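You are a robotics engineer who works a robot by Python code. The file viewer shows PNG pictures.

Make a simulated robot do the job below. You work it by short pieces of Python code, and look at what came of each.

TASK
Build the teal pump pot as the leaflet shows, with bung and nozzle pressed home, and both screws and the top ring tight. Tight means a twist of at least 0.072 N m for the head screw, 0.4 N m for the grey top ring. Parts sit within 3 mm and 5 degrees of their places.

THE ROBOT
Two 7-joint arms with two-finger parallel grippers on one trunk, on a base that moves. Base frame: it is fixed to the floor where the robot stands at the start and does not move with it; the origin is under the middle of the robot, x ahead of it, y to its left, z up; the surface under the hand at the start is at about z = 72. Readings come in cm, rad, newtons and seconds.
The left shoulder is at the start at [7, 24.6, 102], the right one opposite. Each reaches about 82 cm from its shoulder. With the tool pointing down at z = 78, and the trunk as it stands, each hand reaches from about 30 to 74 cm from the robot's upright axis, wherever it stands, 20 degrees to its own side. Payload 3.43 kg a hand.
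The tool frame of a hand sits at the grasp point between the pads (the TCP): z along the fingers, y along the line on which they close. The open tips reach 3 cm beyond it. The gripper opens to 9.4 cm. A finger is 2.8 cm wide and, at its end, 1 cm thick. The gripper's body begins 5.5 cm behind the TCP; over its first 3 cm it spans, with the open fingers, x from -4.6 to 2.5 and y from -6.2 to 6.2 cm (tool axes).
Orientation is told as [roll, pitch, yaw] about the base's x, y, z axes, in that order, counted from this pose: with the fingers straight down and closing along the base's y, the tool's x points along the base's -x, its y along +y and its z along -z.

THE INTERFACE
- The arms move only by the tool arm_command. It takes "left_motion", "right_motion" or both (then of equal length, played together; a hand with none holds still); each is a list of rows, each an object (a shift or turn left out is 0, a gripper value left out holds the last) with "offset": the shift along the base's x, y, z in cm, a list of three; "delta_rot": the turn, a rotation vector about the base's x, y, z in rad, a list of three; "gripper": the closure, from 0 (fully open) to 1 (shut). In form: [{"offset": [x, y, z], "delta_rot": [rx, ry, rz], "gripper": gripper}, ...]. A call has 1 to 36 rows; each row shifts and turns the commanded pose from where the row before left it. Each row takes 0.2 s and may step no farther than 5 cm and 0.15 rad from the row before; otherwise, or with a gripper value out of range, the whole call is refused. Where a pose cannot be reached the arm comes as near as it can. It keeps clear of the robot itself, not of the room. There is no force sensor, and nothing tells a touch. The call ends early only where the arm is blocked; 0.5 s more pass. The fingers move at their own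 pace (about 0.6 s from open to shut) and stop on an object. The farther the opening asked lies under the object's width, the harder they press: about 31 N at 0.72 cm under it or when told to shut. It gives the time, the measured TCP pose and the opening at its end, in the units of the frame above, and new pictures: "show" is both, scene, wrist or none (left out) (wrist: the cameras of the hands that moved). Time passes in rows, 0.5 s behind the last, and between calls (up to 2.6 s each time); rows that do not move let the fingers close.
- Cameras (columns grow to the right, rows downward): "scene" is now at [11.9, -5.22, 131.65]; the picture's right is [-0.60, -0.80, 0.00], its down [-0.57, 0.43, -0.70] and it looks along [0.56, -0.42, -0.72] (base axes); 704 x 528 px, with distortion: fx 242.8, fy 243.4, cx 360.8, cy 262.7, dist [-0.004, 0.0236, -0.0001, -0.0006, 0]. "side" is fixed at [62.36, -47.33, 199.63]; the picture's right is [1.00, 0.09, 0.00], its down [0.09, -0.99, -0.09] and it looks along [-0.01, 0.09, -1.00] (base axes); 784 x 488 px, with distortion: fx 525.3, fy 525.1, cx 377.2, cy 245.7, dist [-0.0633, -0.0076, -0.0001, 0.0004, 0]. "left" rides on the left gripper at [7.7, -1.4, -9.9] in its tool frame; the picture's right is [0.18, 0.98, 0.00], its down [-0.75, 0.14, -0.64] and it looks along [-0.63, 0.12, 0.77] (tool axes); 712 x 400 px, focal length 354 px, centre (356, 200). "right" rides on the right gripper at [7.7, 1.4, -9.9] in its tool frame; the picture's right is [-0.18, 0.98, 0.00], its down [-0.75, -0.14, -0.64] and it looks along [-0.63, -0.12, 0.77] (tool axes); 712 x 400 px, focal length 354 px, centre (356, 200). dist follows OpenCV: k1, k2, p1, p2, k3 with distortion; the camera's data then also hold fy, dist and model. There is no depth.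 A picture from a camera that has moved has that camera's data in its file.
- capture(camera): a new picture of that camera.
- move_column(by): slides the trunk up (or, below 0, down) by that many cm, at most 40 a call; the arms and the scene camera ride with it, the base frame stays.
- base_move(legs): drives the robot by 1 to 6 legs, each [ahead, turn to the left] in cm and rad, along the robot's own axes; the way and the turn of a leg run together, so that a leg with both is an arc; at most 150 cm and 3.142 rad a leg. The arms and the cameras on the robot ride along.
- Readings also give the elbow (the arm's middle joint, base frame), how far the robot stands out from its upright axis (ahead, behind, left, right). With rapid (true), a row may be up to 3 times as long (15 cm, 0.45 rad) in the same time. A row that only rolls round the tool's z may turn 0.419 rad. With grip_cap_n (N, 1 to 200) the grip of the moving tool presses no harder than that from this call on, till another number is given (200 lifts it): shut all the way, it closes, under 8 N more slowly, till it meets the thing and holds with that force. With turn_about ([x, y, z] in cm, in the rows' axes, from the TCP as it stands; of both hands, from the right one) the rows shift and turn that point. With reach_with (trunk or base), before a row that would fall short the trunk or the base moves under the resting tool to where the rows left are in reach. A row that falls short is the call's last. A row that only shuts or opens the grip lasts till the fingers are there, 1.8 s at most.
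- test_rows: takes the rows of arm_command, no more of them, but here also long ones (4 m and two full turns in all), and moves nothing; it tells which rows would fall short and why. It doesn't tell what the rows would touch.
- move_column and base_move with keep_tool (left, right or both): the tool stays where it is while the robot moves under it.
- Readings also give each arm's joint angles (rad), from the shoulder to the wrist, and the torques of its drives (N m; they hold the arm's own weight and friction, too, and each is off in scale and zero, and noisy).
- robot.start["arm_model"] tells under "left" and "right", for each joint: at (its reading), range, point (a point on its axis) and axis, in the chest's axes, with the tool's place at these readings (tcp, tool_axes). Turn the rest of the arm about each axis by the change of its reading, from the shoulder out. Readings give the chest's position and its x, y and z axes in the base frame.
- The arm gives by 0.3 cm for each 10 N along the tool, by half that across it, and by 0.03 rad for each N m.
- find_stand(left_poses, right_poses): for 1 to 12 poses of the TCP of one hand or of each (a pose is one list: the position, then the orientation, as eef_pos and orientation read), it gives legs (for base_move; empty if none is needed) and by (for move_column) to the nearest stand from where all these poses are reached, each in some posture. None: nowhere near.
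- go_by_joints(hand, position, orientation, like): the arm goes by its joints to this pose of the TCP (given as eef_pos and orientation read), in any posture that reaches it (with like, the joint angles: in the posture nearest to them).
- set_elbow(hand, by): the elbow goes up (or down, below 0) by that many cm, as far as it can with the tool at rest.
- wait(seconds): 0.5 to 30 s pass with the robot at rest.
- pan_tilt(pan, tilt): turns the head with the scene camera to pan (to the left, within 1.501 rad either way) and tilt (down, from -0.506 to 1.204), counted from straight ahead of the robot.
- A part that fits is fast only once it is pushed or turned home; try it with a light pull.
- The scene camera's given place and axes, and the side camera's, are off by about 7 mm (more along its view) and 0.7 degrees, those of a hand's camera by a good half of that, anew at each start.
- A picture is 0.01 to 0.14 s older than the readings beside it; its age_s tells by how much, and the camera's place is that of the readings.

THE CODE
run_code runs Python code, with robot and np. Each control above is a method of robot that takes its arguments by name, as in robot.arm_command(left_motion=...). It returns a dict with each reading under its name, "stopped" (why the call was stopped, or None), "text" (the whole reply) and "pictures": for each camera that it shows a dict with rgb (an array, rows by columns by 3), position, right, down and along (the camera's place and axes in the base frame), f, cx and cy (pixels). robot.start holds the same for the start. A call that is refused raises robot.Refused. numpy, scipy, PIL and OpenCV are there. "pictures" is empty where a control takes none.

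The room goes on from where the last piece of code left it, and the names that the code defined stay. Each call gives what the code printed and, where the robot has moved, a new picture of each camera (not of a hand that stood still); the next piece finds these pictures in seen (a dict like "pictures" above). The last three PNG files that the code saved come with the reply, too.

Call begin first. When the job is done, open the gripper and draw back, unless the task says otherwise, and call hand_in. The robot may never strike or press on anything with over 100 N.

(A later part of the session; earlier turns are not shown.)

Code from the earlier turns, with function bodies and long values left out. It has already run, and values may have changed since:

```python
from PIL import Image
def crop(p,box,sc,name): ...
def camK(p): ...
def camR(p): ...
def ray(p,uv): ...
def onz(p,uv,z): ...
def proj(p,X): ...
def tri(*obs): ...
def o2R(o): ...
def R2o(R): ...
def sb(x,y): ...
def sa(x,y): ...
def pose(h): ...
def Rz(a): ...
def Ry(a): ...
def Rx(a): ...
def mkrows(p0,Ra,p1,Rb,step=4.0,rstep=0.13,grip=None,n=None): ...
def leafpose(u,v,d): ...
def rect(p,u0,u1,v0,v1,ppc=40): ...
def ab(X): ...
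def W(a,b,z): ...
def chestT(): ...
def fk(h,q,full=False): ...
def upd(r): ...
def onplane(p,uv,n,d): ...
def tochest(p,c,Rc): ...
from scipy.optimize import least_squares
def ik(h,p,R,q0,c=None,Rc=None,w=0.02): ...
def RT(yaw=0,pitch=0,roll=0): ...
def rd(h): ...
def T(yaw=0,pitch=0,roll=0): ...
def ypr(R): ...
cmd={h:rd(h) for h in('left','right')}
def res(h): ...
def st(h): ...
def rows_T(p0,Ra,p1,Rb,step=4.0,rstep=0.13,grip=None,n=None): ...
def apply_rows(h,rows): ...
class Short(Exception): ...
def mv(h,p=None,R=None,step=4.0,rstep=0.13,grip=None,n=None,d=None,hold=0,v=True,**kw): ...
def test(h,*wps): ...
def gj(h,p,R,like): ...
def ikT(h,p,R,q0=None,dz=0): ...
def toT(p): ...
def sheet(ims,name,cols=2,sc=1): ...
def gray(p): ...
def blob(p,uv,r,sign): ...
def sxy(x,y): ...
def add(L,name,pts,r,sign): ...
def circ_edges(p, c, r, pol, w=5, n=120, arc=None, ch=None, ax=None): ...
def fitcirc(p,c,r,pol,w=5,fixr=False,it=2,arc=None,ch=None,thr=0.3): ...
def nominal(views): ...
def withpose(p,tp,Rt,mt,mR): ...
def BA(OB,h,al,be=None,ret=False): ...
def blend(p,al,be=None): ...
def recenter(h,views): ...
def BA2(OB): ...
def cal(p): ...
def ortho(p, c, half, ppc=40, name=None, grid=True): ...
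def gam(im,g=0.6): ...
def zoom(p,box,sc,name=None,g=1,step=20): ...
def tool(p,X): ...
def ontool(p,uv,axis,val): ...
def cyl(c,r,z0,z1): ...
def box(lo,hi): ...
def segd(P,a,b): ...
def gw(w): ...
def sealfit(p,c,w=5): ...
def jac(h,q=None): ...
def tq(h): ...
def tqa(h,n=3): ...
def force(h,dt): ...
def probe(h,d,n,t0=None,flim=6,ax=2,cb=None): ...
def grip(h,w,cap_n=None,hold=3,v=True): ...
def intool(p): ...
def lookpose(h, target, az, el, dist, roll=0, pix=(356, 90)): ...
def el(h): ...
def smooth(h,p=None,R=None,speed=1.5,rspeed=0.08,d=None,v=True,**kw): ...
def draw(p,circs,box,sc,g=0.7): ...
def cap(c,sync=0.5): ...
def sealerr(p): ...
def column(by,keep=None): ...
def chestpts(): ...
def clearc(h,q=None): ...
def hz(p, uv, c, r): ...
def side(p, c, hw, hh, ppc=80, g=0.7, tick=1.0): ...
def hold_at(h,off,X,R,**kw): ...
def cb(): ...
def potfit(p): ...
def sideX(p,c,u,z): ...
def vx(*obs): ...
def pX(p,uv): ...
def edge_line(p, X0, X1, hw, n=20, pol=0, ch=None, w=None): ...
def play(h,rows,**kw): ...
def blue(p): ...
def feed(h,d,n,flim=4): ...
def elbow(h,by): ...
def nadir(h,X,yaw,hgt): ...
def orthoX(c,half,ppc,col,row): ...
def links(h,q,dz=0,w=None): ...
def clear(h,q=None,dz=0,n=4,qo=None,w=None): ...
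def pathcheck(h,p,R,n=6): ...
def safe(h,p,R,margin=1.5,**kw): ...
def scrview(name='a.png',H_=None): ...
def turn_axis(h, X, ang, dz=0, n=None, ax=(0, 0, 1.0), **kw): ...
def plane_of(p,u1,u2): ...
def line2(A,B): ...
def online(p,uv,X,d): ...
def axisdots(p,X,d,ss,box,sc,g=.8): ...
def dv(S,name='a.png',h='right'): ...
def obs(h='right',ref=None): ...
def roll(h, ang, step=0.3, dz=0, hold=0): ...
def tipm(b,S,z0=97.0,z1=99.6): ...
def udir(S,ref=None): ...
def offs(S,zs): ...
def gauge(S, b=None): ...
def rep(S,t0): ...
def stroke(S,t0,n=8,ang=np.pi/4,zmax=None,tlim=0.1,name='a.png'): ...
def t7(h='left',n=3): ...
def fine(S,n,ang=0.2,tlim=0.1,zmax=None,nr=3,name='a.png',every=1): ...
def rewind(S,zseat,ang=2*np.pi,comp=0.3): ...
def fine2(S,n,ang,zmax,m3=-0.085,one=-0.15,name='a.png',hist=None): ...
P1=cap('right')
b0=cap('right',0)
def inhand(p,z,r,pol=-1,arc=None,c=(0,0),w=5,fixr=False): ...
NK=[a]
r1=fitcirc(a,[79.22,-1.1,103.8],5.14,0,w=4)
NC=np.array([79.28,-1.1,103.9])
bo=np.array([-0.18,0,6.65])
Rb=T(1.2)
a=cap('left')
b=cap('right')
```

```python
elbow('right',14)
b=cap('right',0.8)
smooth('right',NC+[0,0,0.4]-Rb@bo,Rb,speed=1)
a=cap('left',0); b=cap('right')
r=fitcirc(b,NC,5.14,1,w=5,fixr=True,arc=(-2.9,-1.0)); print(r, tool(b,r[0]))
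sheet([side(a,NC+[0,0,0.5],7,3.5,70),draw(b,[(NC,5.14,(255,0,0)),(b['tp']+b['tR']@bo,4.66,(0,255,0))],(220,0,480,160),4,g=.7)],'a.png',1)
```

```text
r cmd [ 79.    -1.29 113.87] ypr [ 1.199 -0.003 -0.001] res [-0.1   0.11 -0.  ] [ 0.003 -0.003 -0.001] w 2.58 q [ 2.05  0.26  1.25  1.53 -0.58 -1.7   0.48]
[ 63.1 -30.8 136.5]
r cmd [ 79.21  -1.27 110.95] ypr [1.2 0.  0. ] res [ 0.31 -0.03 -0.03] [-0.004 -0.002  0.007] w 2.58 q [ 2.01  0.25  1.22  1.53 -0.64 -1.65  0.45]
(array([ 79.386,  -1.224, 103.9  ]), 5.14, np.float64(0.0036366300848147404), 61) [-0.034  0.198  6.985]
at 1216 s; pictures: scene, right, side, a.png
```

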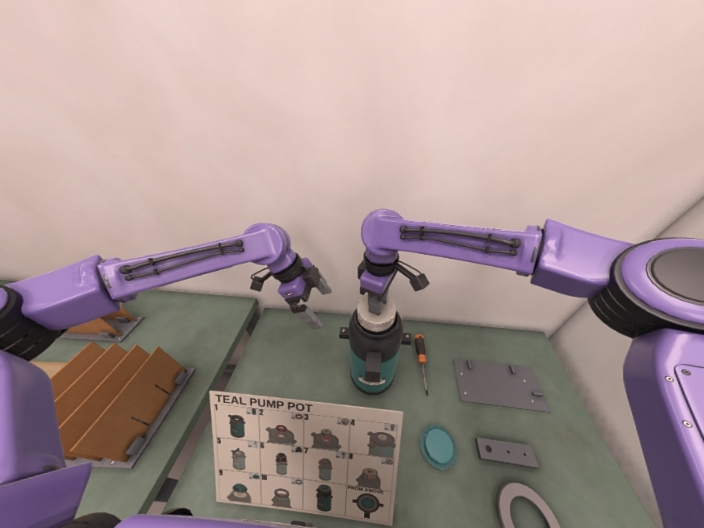

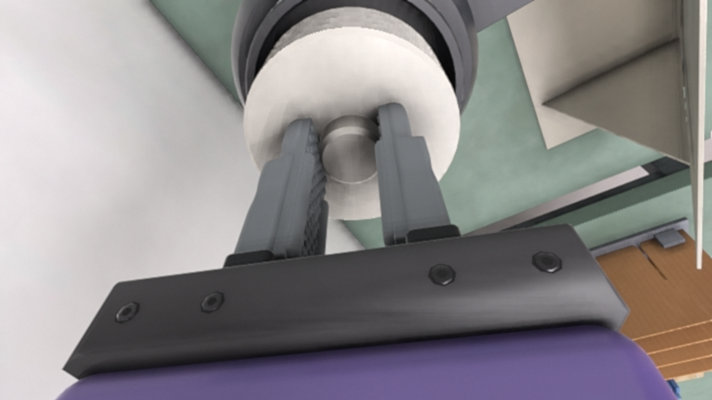

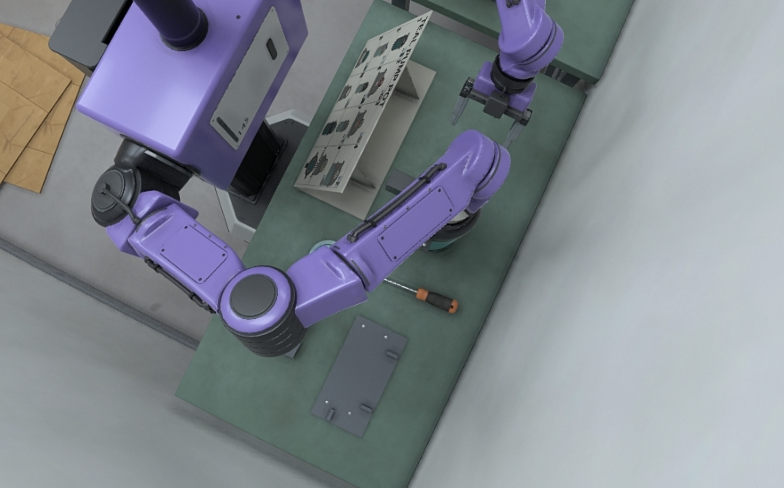

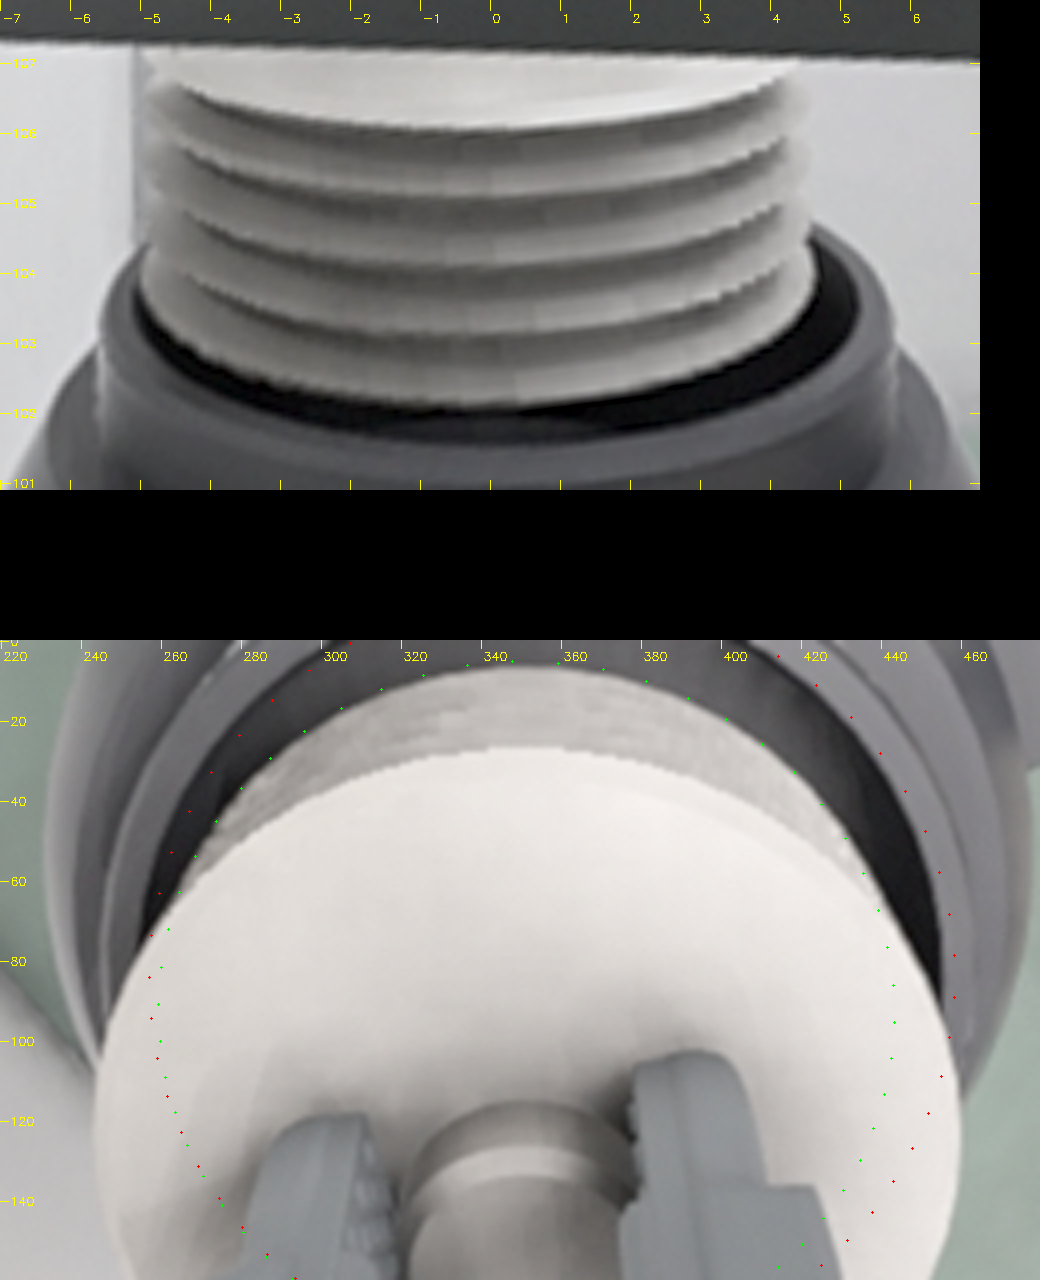

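```python
mv('right',d=[-0.2,-0.07,0],hold=1)
def neckoff():
    b=cap('right',0); r=fitcirc(b,NC,5.14,1,w=5,fixr=True,arc=(-2.9,-1.0)); return np.round(tool(b,r[0]),2)
print(neckoff())
t0=tqa('right',3).mean(0)
F=probe('right',[0,0,-0.5],7,t0=t0,flim=4,cb=neckoff)
a=cap('left',0); b=cap('right',0)
sheet([side(a,NC+[0,0,0.5],7,3.5,70),zoom(b,(220,0,480,200),4,g=.7)],'a.png',1)
```

```text
r cmd [ 79.31  -1.37 110.89] ypr [ 1.203  0.002 -0.002] res [-0.02  0.18 -0.04] [-0.002 -0.001  0.004] w 2.58 q [ 2.01  0.25  1.22  1.54 -0.64 -1.64  0.45]
[-0.13  0.    6.98]
[ 79.31  -1.37 110.39] res [-0.06  0.08  0.01] F [ 0.1  0.1 -1.1] [-0.5   0.22 -0.25  0.44 -0.06  0.07 -0.02] [-0.15 -0.08  6.47]
[ 79.31  -1.37 109.89] res [-0.09  0.14 -0.14] F [ 0.2 -0.1  0. ] [ 0.15  0.21 -0.12  0.18 -0.06  0.04  0.05] [-0.15 -0.1   5.9 ]
[ 79.31  -1.37 109.39] res [ 0.03  0.07 -0.05] F [ 0.1  0.8 -1. ] [-0.52 -0.54  0.15  0.19 -0.01  0.06 -0.02] [-0.2   0.02  5.52]
[ 79.31  -1.37 108.89] res [-0.09  0.01  0.03] F [-0.6 -0.4 -0. ] [-0.3   0.42  0.16  0.46  0.03 -0.01  0.02] [-0.29  0.09  5.04]
[ 79.31  -1.37 108.39] res [-0.02  0.18 -0.03] F [ 0.3  1.  -1.3] [-0.53 -0.71  0.05  0.3  -0.08  0.08 -0.05] [-0.14 -0.04  4.44]
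[ 79.31  -1.37 107.89] res [-0.11  0.09 -0.25] F [-0.4 -0.2  0.9] [ 0.67  0.17  0.05  0.66 -0.04  0.06  0.01] [-0.14 -0.11  3.81]
[ 79.31  -1.37 107.39] res [-0.03  0.1  -0.15] F [ 0.   0.4 -0.7] [-0.2  -0.47 -0.    0.4  -0.07  0.03 -0.05] [-0.09  0.01  3.39]
at 1222 s; pictures: scene, right, side, a.png
```

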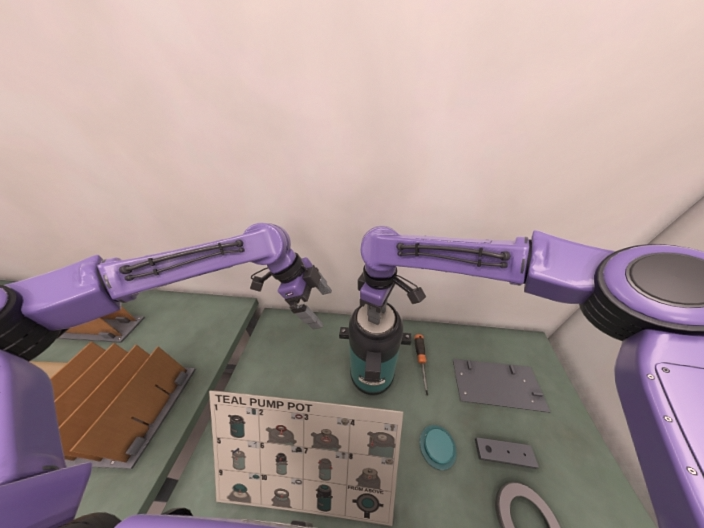

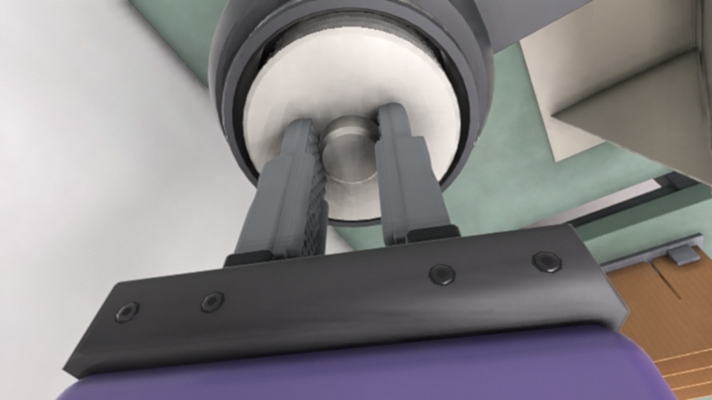

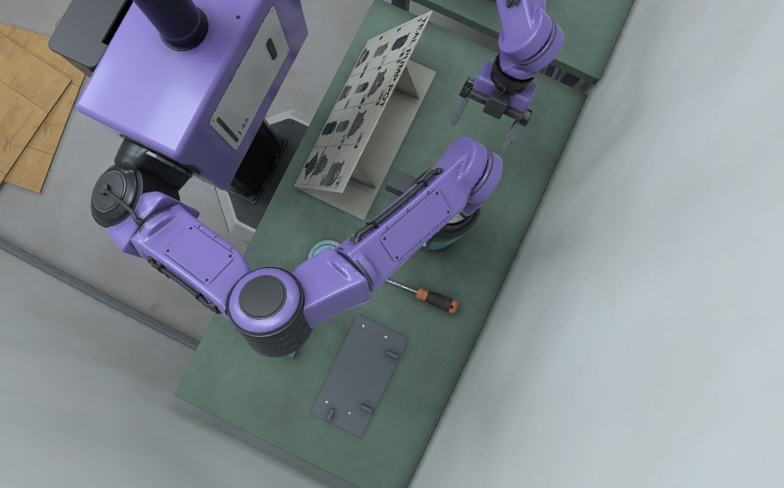

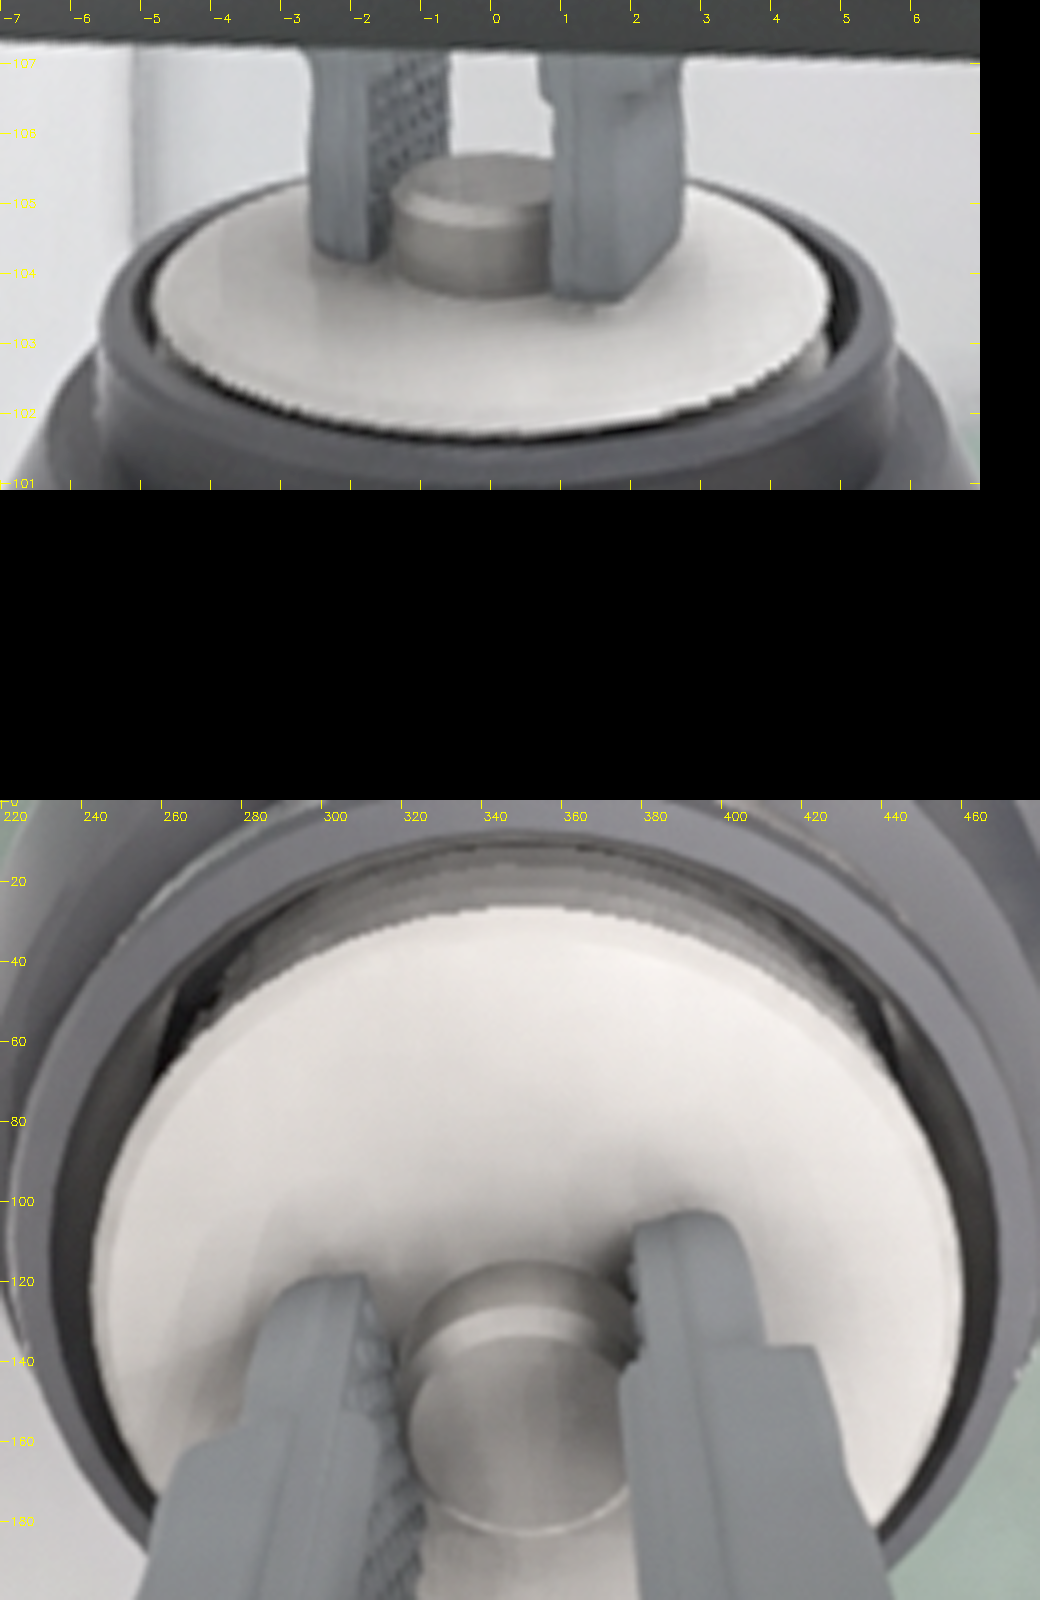

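```python
def neckoff():
    b=cap('right',0); r=fitcirc(b,NC,5.14,1,w=5); return np.round(tool(b,r[0]),2),round(r[1],2)
F=probe('right',[0,0,-0.15],12,t0=t0,flim=3.5,cb=neckoff)
print(inhand(cap('right',0),-3.15,4.66))
```

```text
[ 79.31  -1.37 107.24] res [-0.15 -0.05 -0.12] F [-0.5 -0.1 -0.3] [-0.18 -0.05 -0.04  0.51  0.   -0.   -0.02] (array([-0.2 , -0.03,  3.27]), np.float64(5.13))
[ 79.31  -1.37 107.09] res [-0.21  0.03  0.02] F [ 0.1  0.8 -1.5] [-0.52 -0.78 -0.14  0.47 -0.06  0.07 -0.03] (array([-0.21, -0.02,  3.18]), np.float64(5.15))
[ 79.31  -1.37 106.94] res [-0.03  0.03  0.06] F [ 0.2  1.  -1.4] [-0.58 -0.8   0.04  0.23 -0.04  0.07 -0.02] (array([-0.2 ,  0.  ,  3.05]), np.float64(5.15))
[ 79.31  -1.37 106.79] res [-0.08  0.1  -0.13] F [-0.7 -0.5  0.3] [-0.15  0.14  0.39  0.7  -0.04 -0.08  0.03] (array([-0.14, -0.08,  2.73]), np.float64(5.13))
[ 79.31  -1.37 106.64] res [-0.07  0.08  0.02] F [-0.1  0.7 -0.7] [-0.13 -0.91 -0.07  0.21  0.    0.02 -0.08] (array([-0.17, -0.06,  2.73]), np.float64(5.14))
[ 79.31  -1.37 106.49] res [-0.13  0.06  0.03] F [-0.2  0.9 -0.9] [-0.42 -0.9   0.12  0.26  0.01  0.04 -0.07] (array([-0.25, -0.14,  2.6 ]), np.float64(5.14))
[ 79.31  -1.37 106.34] res [-0.1   0.07  0.06] F [-0.1  0.5 -0.5] [-0.28 -0.53  0.17  0.3  -0.03  0.02 -0.06] (array([-0.35, -0.08,  2.39]), np.float64(5.24))
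[ 79.31  -1.37 106.19] res [-0.1   0.07  0.19] F [ 0.1  0.6 -2.7] [-1.17 -0.62 -0.43  0.57 -0.08  0.04 -0.05] (array([-0.19, -0.1 ,  2.37]), np.float64(5.11))
[ 79.31  -1.37 106.04] res [-0.1   0.07  0.33] F [ 0.4  1.6 -7.4] [-2.98 -1.77 -1.74  1.08 -0.08  0.13 -0.1 ] (array([-0.24, -0.11,  2.48]), np.float64(5.16))
(array([ 0.191,  0.013, -3.15 ]), np.float64(4.6688461054126185), np.float64(0.005450014137929671), 76)
at 1227 s; pictures: scene, right, side
```

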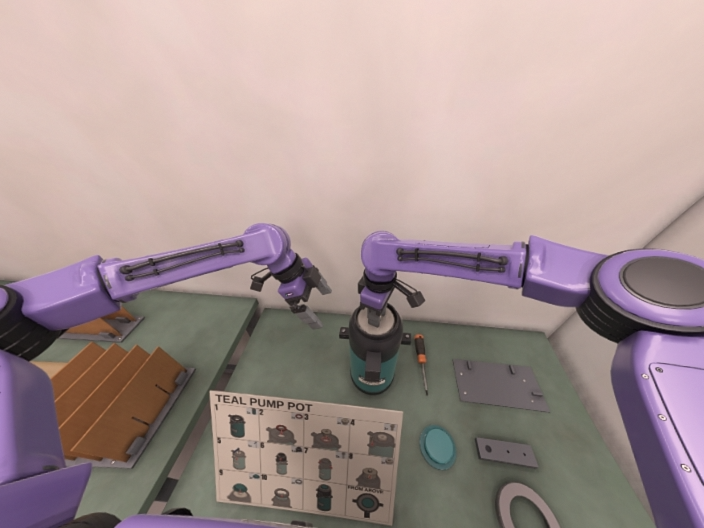

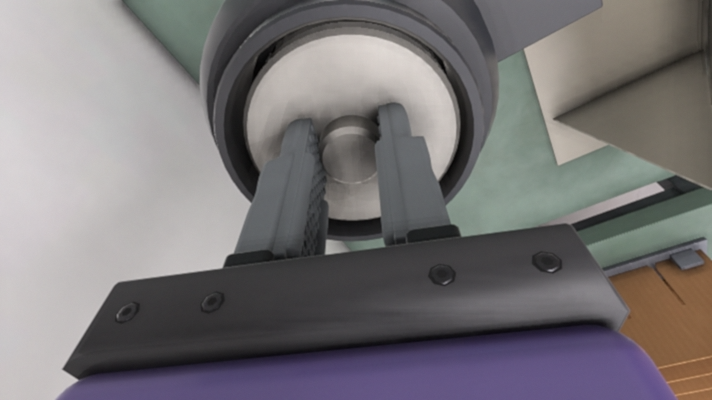

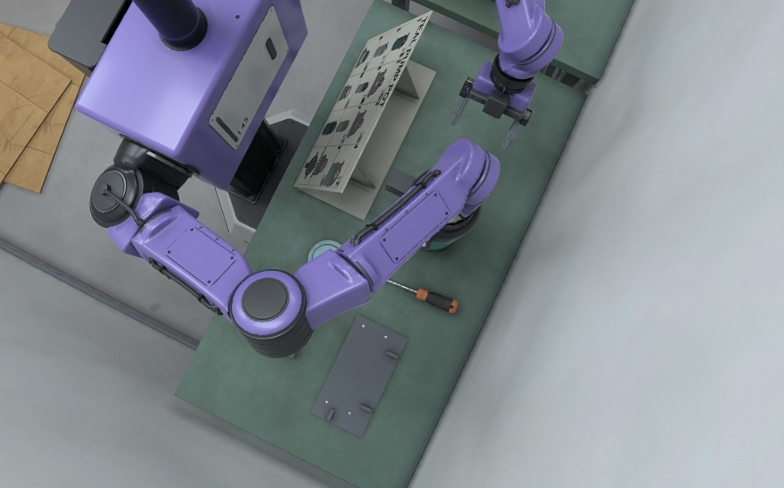

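```python
mv('right',d=[0,0,0.45],v=False)
mv('right',d=Rb@[0,-0.08,0],v=False,hold=1)
mv('right',d=[0,0,-0.25],v=False,hold=1); print(neckoff())
grip('right',4.0,hold=5)
smooth('right',d=[0,0,3],speed=1)
grip('right',9.4,cap_n=200)
smooth('right',d=[0,0,4],speed=2)
b=cap('right')
r1=fitcirc(b,NC,5.14,1,w=4); r2=fitcirc(b,[NC[0],NC[1],103.2],4.66,-1,w=3); print(r1,r2)
Image.fromarray(draw(b,[(r1[0],r1[1],(255,0,0)),(r2[0],r2[1],(0,255,0))],(230,0,470,220),4,g=.8)).save('a.png')
```

```text
(array([-0.19, -0.01,  2.4 ]), np.float64(5.14))
r cmd [ 79.38  -1.4  106.24] ypr [ 1.203  0.002 -0.002] res [-0.11  0.08  0.09] [-0.001  0.004  0.005] w 4.01 q [ 1.93  0.24  1.18  1.55 -0.74 -1.56  0.44]
r cmd [ 79.38  -1.4  109.24] ypr [ 1.203  0.002 -0.002] res [-0.12 -0.04 -0.02] [-0.     0.006  0.005] w 4.02 q [ 1.99  0.25  1.2   1.54 -0.66 -1.6   0.44]
r cmd [ 79.38  -1.4  109.24] ypr [ 1.203  0.002 -0.002] res [-0.09 -0.04 -0.03] [-0.003  0.006 -0.003] w 9.4 q [ 1.99  0.24  1.19  1.54 -0.66 -1.6   0.44]
r cmd [ 79.38  -1.4  113.24] ypr [ 1.203  0.002 -0.002] res [-0.22 -0.14 -0.  ] [-0.001  0.007 -0.003] w 9.4 q [ 2.05  0.25  1.23  1.52 -0.57 -1.69  0.46]
(array([ 79.357,  -1.272, 103.9  ]), np.float64(5.149208289768226), np.float64(0.003715192644337506), 91) (array([ 79.356,  -1.143, 103.2  ]), np.float64(4.553560689423236), np.float64(0.005858899864607636), 97)
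at 1234 s; pictures: scene, right, side, a.png
```

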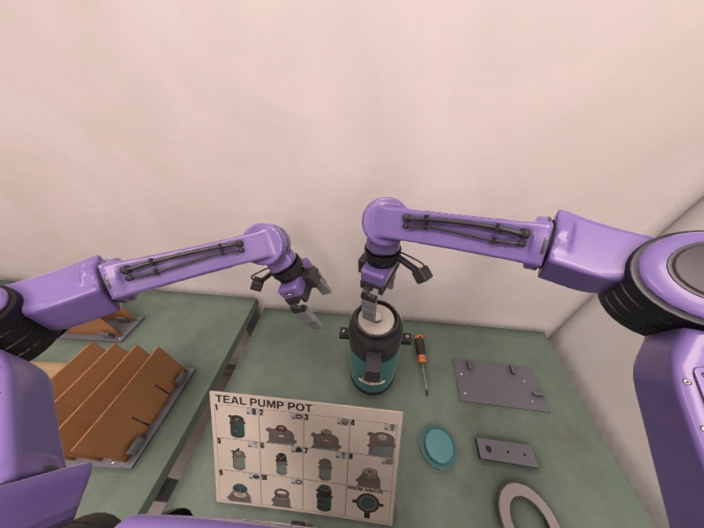

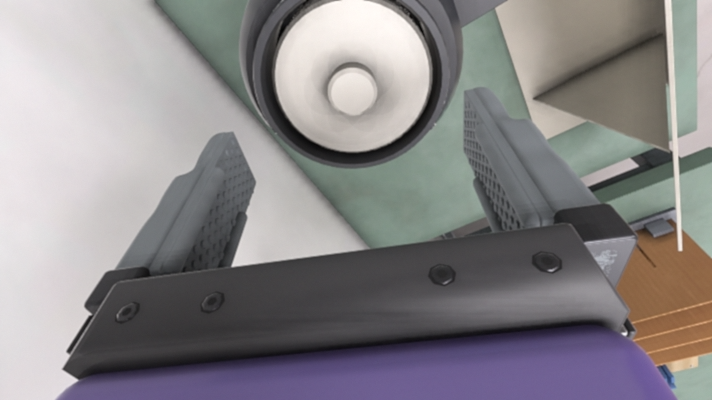

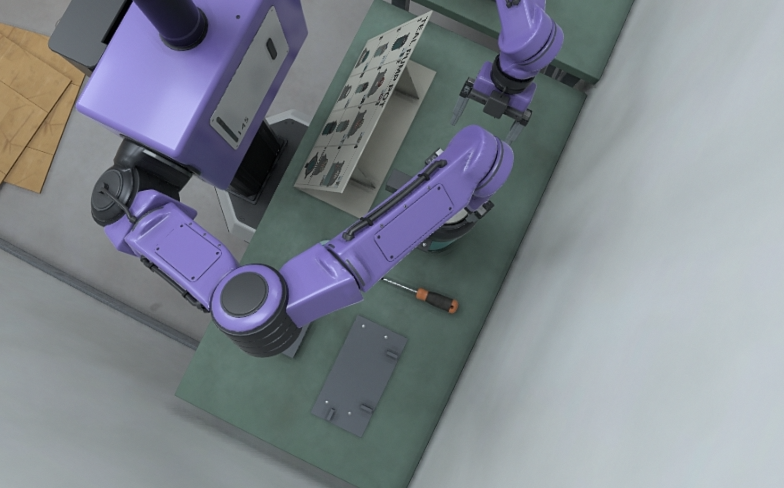

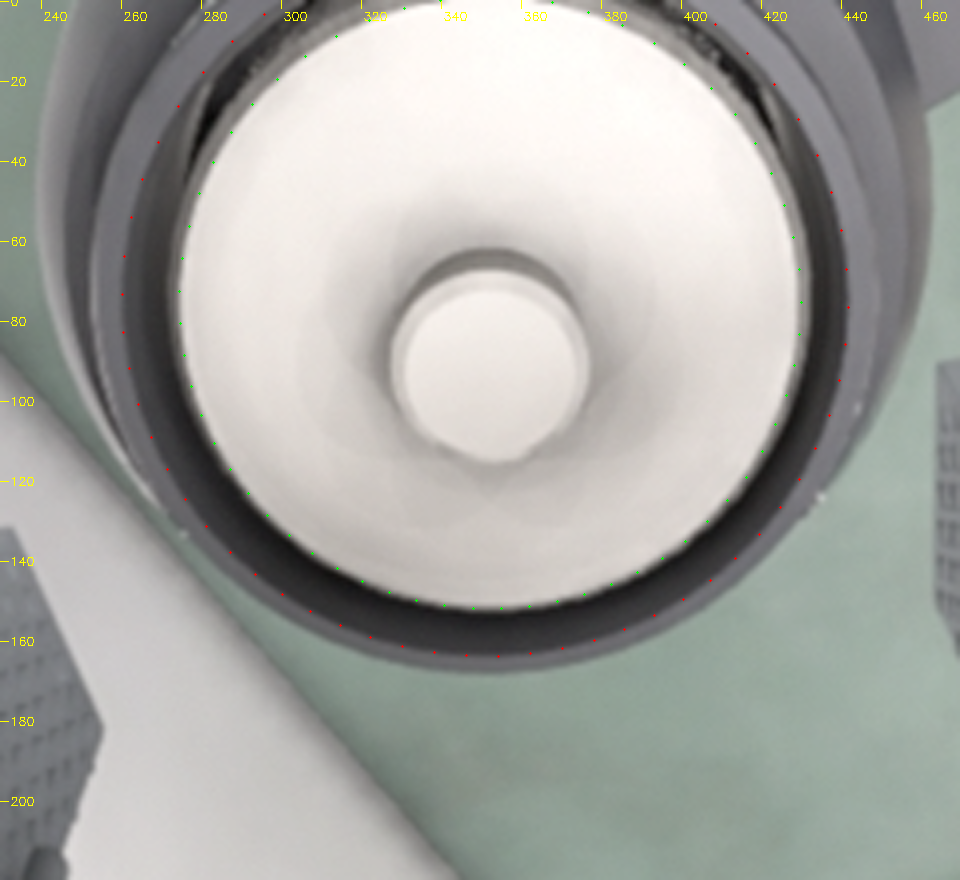

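```python
safe('right',(76,-20,110),T(1.3))
safe('right',(64,-29,92),T(1.57))
safe('right',(61,-27.5,82),T(1.57,-0.12))
U1=cap('right')
safe('right',(60.9,-21,85),T(1.57))
U2=cap('right')
sheet([zoom(U1,(260,70,460,240),4),zoom(U2,(260,0,460,170),4)],'a.png',2)
Image.fromarray(side(U1,(60.9,-20.3,73),6,5,80)).save('b.png')
```

```text
r cmd [ 76. -20. 110.] ypr [ 1.3  0.  -0. ] res [-0.13  0.2  -0.05] [0.005 0.003 0.   ] w 9.4 q [ 2.09  0.87  1.13  1.98 -0.76 -1.7   0.23]
   path ((5.1, 'f1', 'pot'), 0.33, 0.0) now [(12.2, 'f1', 'pot'), (13.0, 'f2', 'pot')] [ 55.7 -46.2 132.8]
r cmd [ 64. -29.  92.] ypr [1.57 0.   0.  ] res [ 0.09  0.31 -0.15] [ 0.007 -0.001  0.007] w 9.4 q [ 1.81  1.36  0.85  2.35 -1.49 -1.41 -0.14]
   path ((10.1, 'upper', 'rwall'), 1.0, 0.0) now [(10.2, 'upper', 'rwall'), (11.4, 'fore', 'rwall')] [ 45.8 -54.  124. ]
r cmd [ 61.  -27.5  82. ] ypr [ 1.57 -0.12 -0.  ] res [-0.08 -0.05  0.01] [0.005 0.    0.002] w 9.4 q [ 1.47  1.27  0.84  2.21 -1.83 -1.   -0.21]
   path ((6.5, 'f2', 'table'), 1.0, 0.0) now [(6.5, 'f1', 'table'), (6.5, 'f2', 'table')] [ 47.8 -52.8 121.3]
r cmd [ 60.9 -21.   85. ] ypr [1.57 0.   0.  ] res [ 0.05  0.19 -0.02] [-0.004 -0.006  0.003] w 9.4 q [ 1.52  0.98  0.88  2.29 -1.77 -1.26  0.24]
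   path ((7.0, 'f2', 'table'), 0.17, 0.0) now [(7.6, 'conn', 'leaf'), (8.0, 'wrist', 'leaf')] [ 55.5 -48.7 121.7]
at 1239 s; pictures: scene, right, side, a.png, b.png
```

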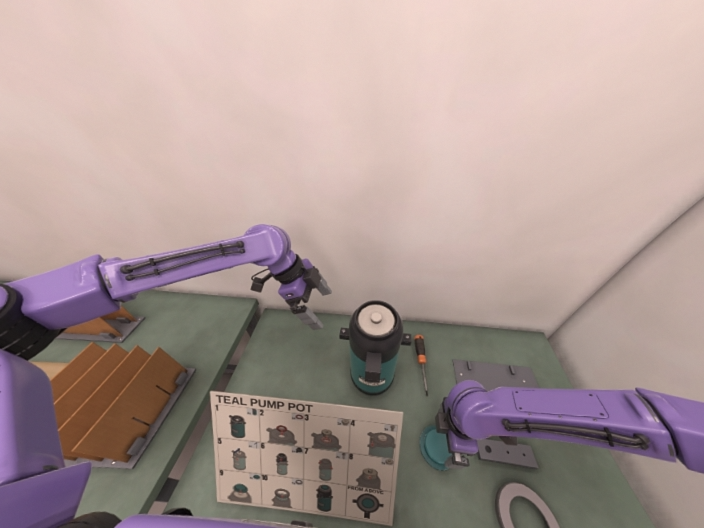

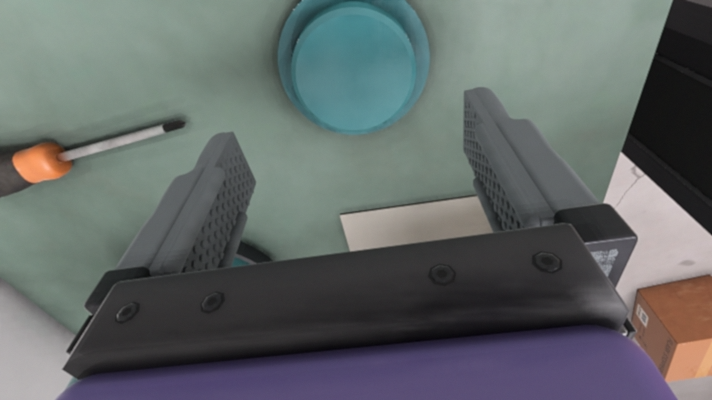

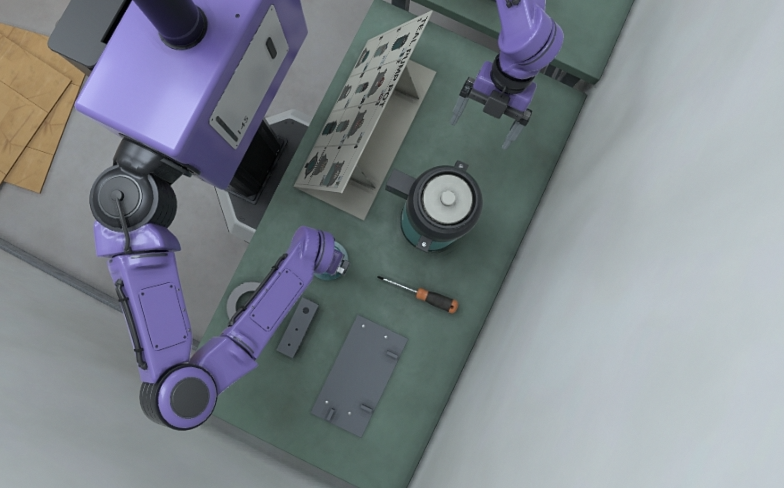

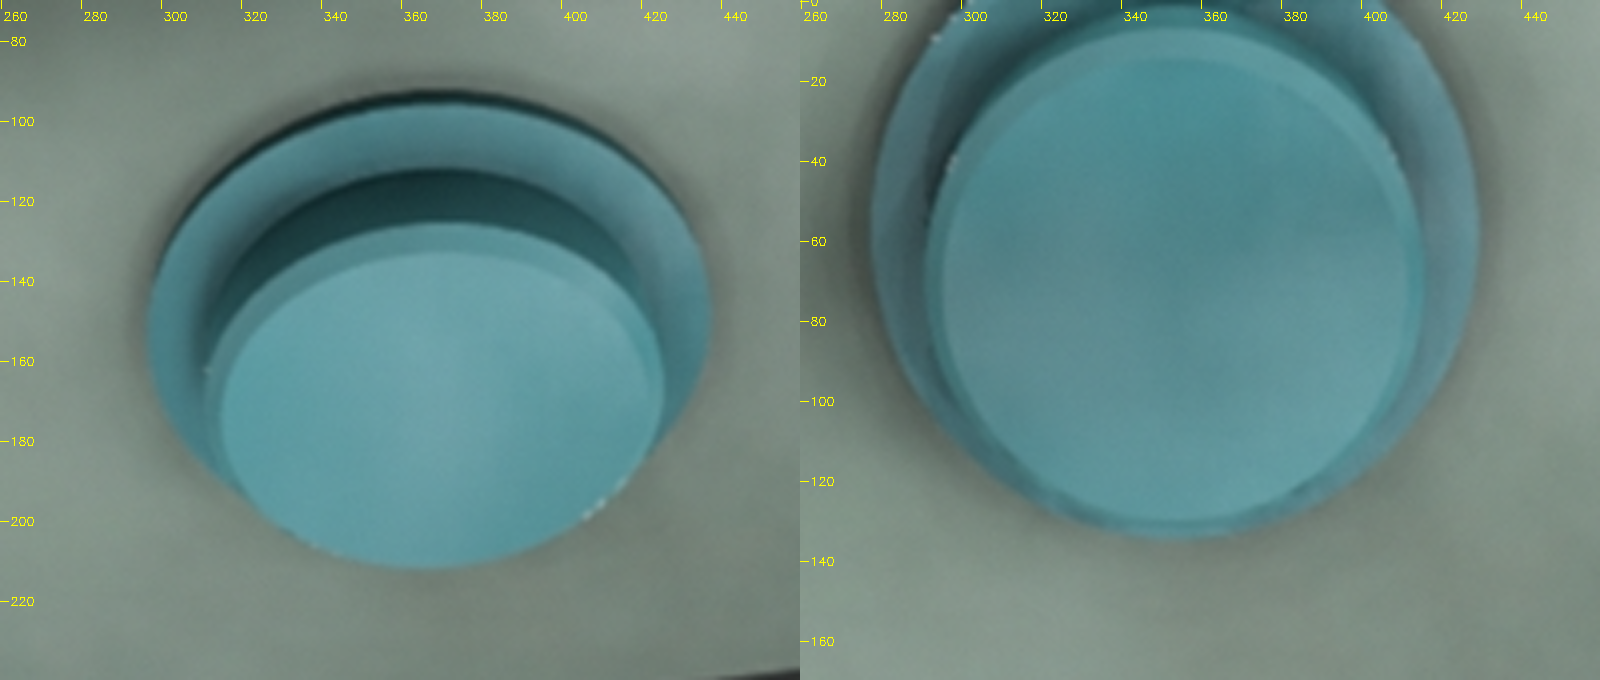

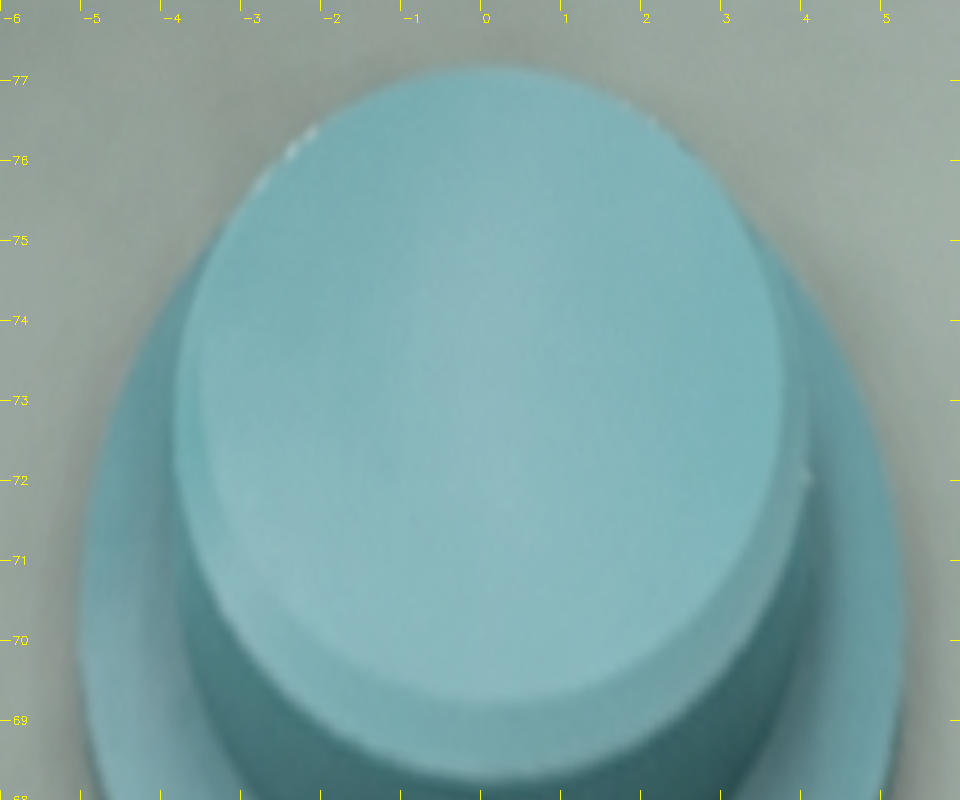

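```python
def fit3(views,c,r,pol,w=4,arc=None,chf=None,fixr=False):
    c=np.array(c,float)
    for it in range(3):
        Es=[]
        for p in views:
            E,m=circ_edges(p,c,r,pol,w if it==0 else 2.5,arc=arc,ch=None if chf is None else chf(p)); Es.append(E[m>0.3*np.percentile(m,80)])
        f=lambda x:np.concatenate([np.hypot(*(onz(p,E,x[2])[:,:2]-x[:2]).T)-(r if fixr else x[3]) for p,E in zip(views,Es)])
        o=least_squares(f,[*c,r],loss='cauchy',f_scale=0.03); c=o.x[:3]
        if not fixr:r=o.x[3]
    return np.round(c,2),round(float(r),2),round(float(np.median(np.abs(o.fun))),3)
tealch=lambda p:p['rgb'][...,2].astype('f4')-p['rgb'][...,0]
print('flange',fit3([U1,U2,P1],[61.0,-20.5,72.3],4.9,-1,w=6,chf=tealch))
print('top',fit3([U1,U2,P1],[61.0,-20.5,74.2],3.45,-1,w=4))
print(onz(U1,(368.5,111.5),72.3),onz(U1,(369,125),73.9))
```

```text
flange (array([ 60.95, -20.68,  72.62]), 4.82, 0.017)
top (array([ 60.95, -20.69,  74.5 ]), 3.46, 0.02)
[ 60.325 -24.121  72.3  ] [ 60.367 -24.246  73.9  ]
at 1239 s; pictures: none, as the robot has not moved
```

```python
UC=np.array([60.95,-20.68,72.5])
smooth('right',(UC[0],UC[1],78.5),T(1.57),speed=2)
b=cap('right',0.8)
r=fitcirc(b,[UC[0],UC[1],74.5],3.46,-1,w=4); print(r,tool(b,r[0]))
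grip('right',8.6)
o=tool(b,r[0]); smooth('right',d=T(1.57)@[o[0],o[1],0]+[0,0,76.3-cmd['right'][0][2]],speed=0.8)
t0=tqa('right',3).mean(0)
F=probe('right',[0,0,-0.12],8,t0=t0,flim=5)
b=cap('right',0)
print(inhand(b,74.5-b['tp'][2],3.46))
```

```text
r cmd [ 60.95 -20.68  78.5 ] ypr [1.57 0.   0.  ] res [-0.07  0.14 -0.04] [0.005 0.001 0.003] w 9.4 q [ 1.38  0.87  0.86  2.12 -1.92 -1.11  0.24]
(array([ 60.876, -20.838,  74.5  ]), np.float64(3.6565085175808925), np.float64(0.004851413230113177), 71) [0.237 0.044 3.903]
r cmd [ 60.93 -20.63  78.42] ypr [ 1.572 -0.004  0.001] res [-0.06 -0.01  0.13] [0.001 0.001 0.001] w 8.6 q [ 1.39  0.87  0.86  2.12 -1.92 -1.11  0.24]
r cmd [ 60.88 -20.86  76.3 ] ypr [ 1.572 -0.004  0.001] res [-0.18 -0.    0.  ] [-0.001  0.     0.001] w 8.6 q [ 1.32  0.85  0.86  2.06 -1.97 -1.08  0.23]
[ 60.88 -20.86  76.18] res [0.01 0.13 0.06] F [ 0.4  1.3 -2.8] [-0.41 -0.76 -0.17 -0.18 -0.06  0.1  -0.01] 
[ 60.88 -20.86  76.06] res [-0.07 -0.05 -0.05] F [ 0.3  1.3 -2.4] [-0.39 -0.73 -0.04 -0.11 -0.01  0.13  0.02] 
[ 60.88 -20.86  75.94] res [-0.04  0.01  0.02] F [ 0.6  1.3 -3.2] [-0.3  -0.67 -0.25 -0.37 -0.05  0.15 -0.01] 
[ 60.88 -20.86  75.82] res [-0.18 -0.03 -0.01] F [ 0.6  1.1 -2.6] [-0.23 -0.72 -0.09 -0.3  -0.05  0.09 -0.01] 
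[ 60.88 -20.86  75.7 ] res [-0.12  0.07 -0.06] F [ 0.5  1.4 -2.9] [-0.42 -0.74 -0.03 -0.31 -0.    0.14 -0.  ] 
[ 60.88 -20.86  75.58] res [-0.   -0.01  0.05] F [ 0.3  0.3 -2.3] [-0.41  0.27 -0.3  -0.31 -0.05  0.12 -0.06] 
[ 60.88 -20.86  75.46] res [-0.03 -0.08  0.07] F [ 0.5  1.1 -2.7] [-0.19 -0.72 -0.23 -0.37 -0.02  0.1   0.03] 
[ 60.88 -20.86  75.34] res [-0.03 -0.08  0.18] F [ 0.7  1.3 -5.1] [-0.78 -0.73 -0.5  -0.71 -0.03  0.13  0.03] 
(array([-0.165,  0.008, -0.946]), np.float64(3.447105058759858), np.float64(0.018066583089813015), 53)
at 1247 s; pictures: scene, right, side
```

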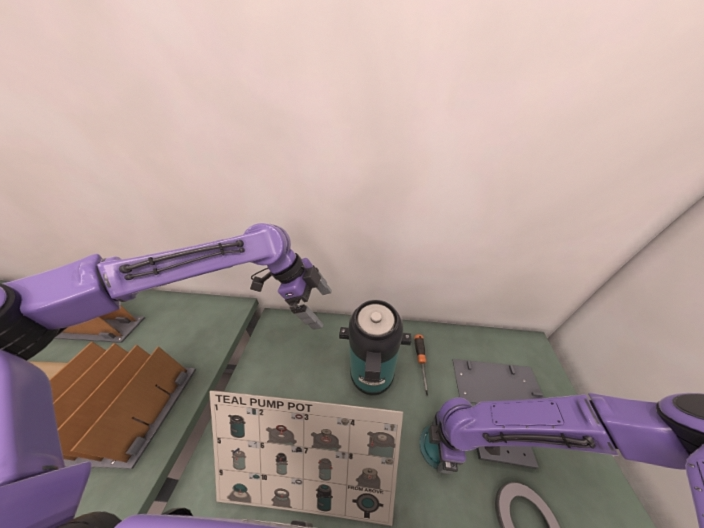

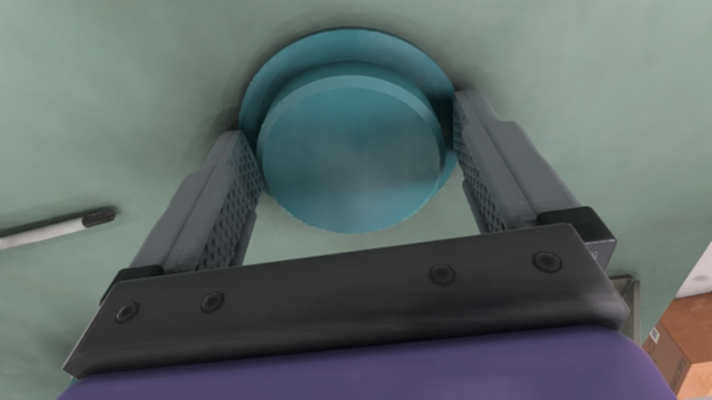

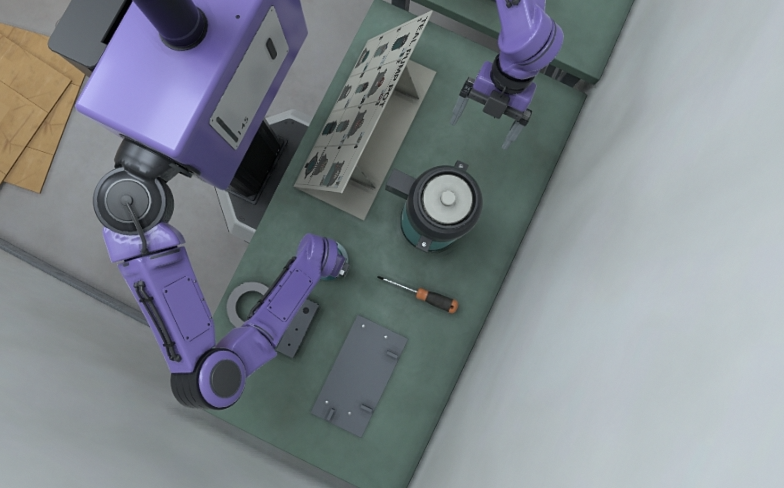

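```python
mv('right',d=[0,0,0.58],v=False,hold=1)
grip('right',0,cap_n=15,hold=8)
b0=cap('right',0); zt0=b0['tp'][2]; print(zt0)
smooth('right',d=[0,0,2.5],speed=0.7)
b=cap('right')
for p in (b0,b):
    q=intool(p); print(fitcirc(q,[0,0,-3.45],4.83,-1,w=6,ch=tealch(p)),inhand(p,-1.42,3.46))
sheet([zoom(b0,(220,0,480,260),3),zoom(b,(220,0,480,260),3)],'a.png',2)
```

```text
r cmd [ 60.88 -20.86  75.92] ypr [ 1.572 -0.004  0.001] res [ 0.11 -0.03  0.13] [-0.001  0.     0.001] w 7.47 q [ 1.32  0.84  0.86  2.05 -1.97 -1.06  0.22]
76.03572783970604
r cmd [ 60.88 -20.86  78.42] ypr [ 1.572 -0.004  0.001] res [-0.16  0.09 -0.15] [-0.001  0.     0.001] w 7.47 q [ 1.38  0.88  0.85  2.12 -1.93 -1.11  0.23]
(array([ 0.359,  0.004, -3.45 ]), np.float64(4.823719249496652), np.float64(0.008817312490083662), 66) (array([-0.127,  0.008, -1.42 ]), np.float64(3.47263008181323), np.float64(0.0201215320934105), 42)
(array([ 0.357,  0.005, -3.45 ]), np.float64(4.823077995465577), np.float64(0.017467465498269164), 57) (array([-0.158,  0.051, -1.42 ]), np.float64(3.4442662663520642), np.float64(0.018969274086336974), 54)
at 1252 s; pictures: scene, right, side, a.png
```

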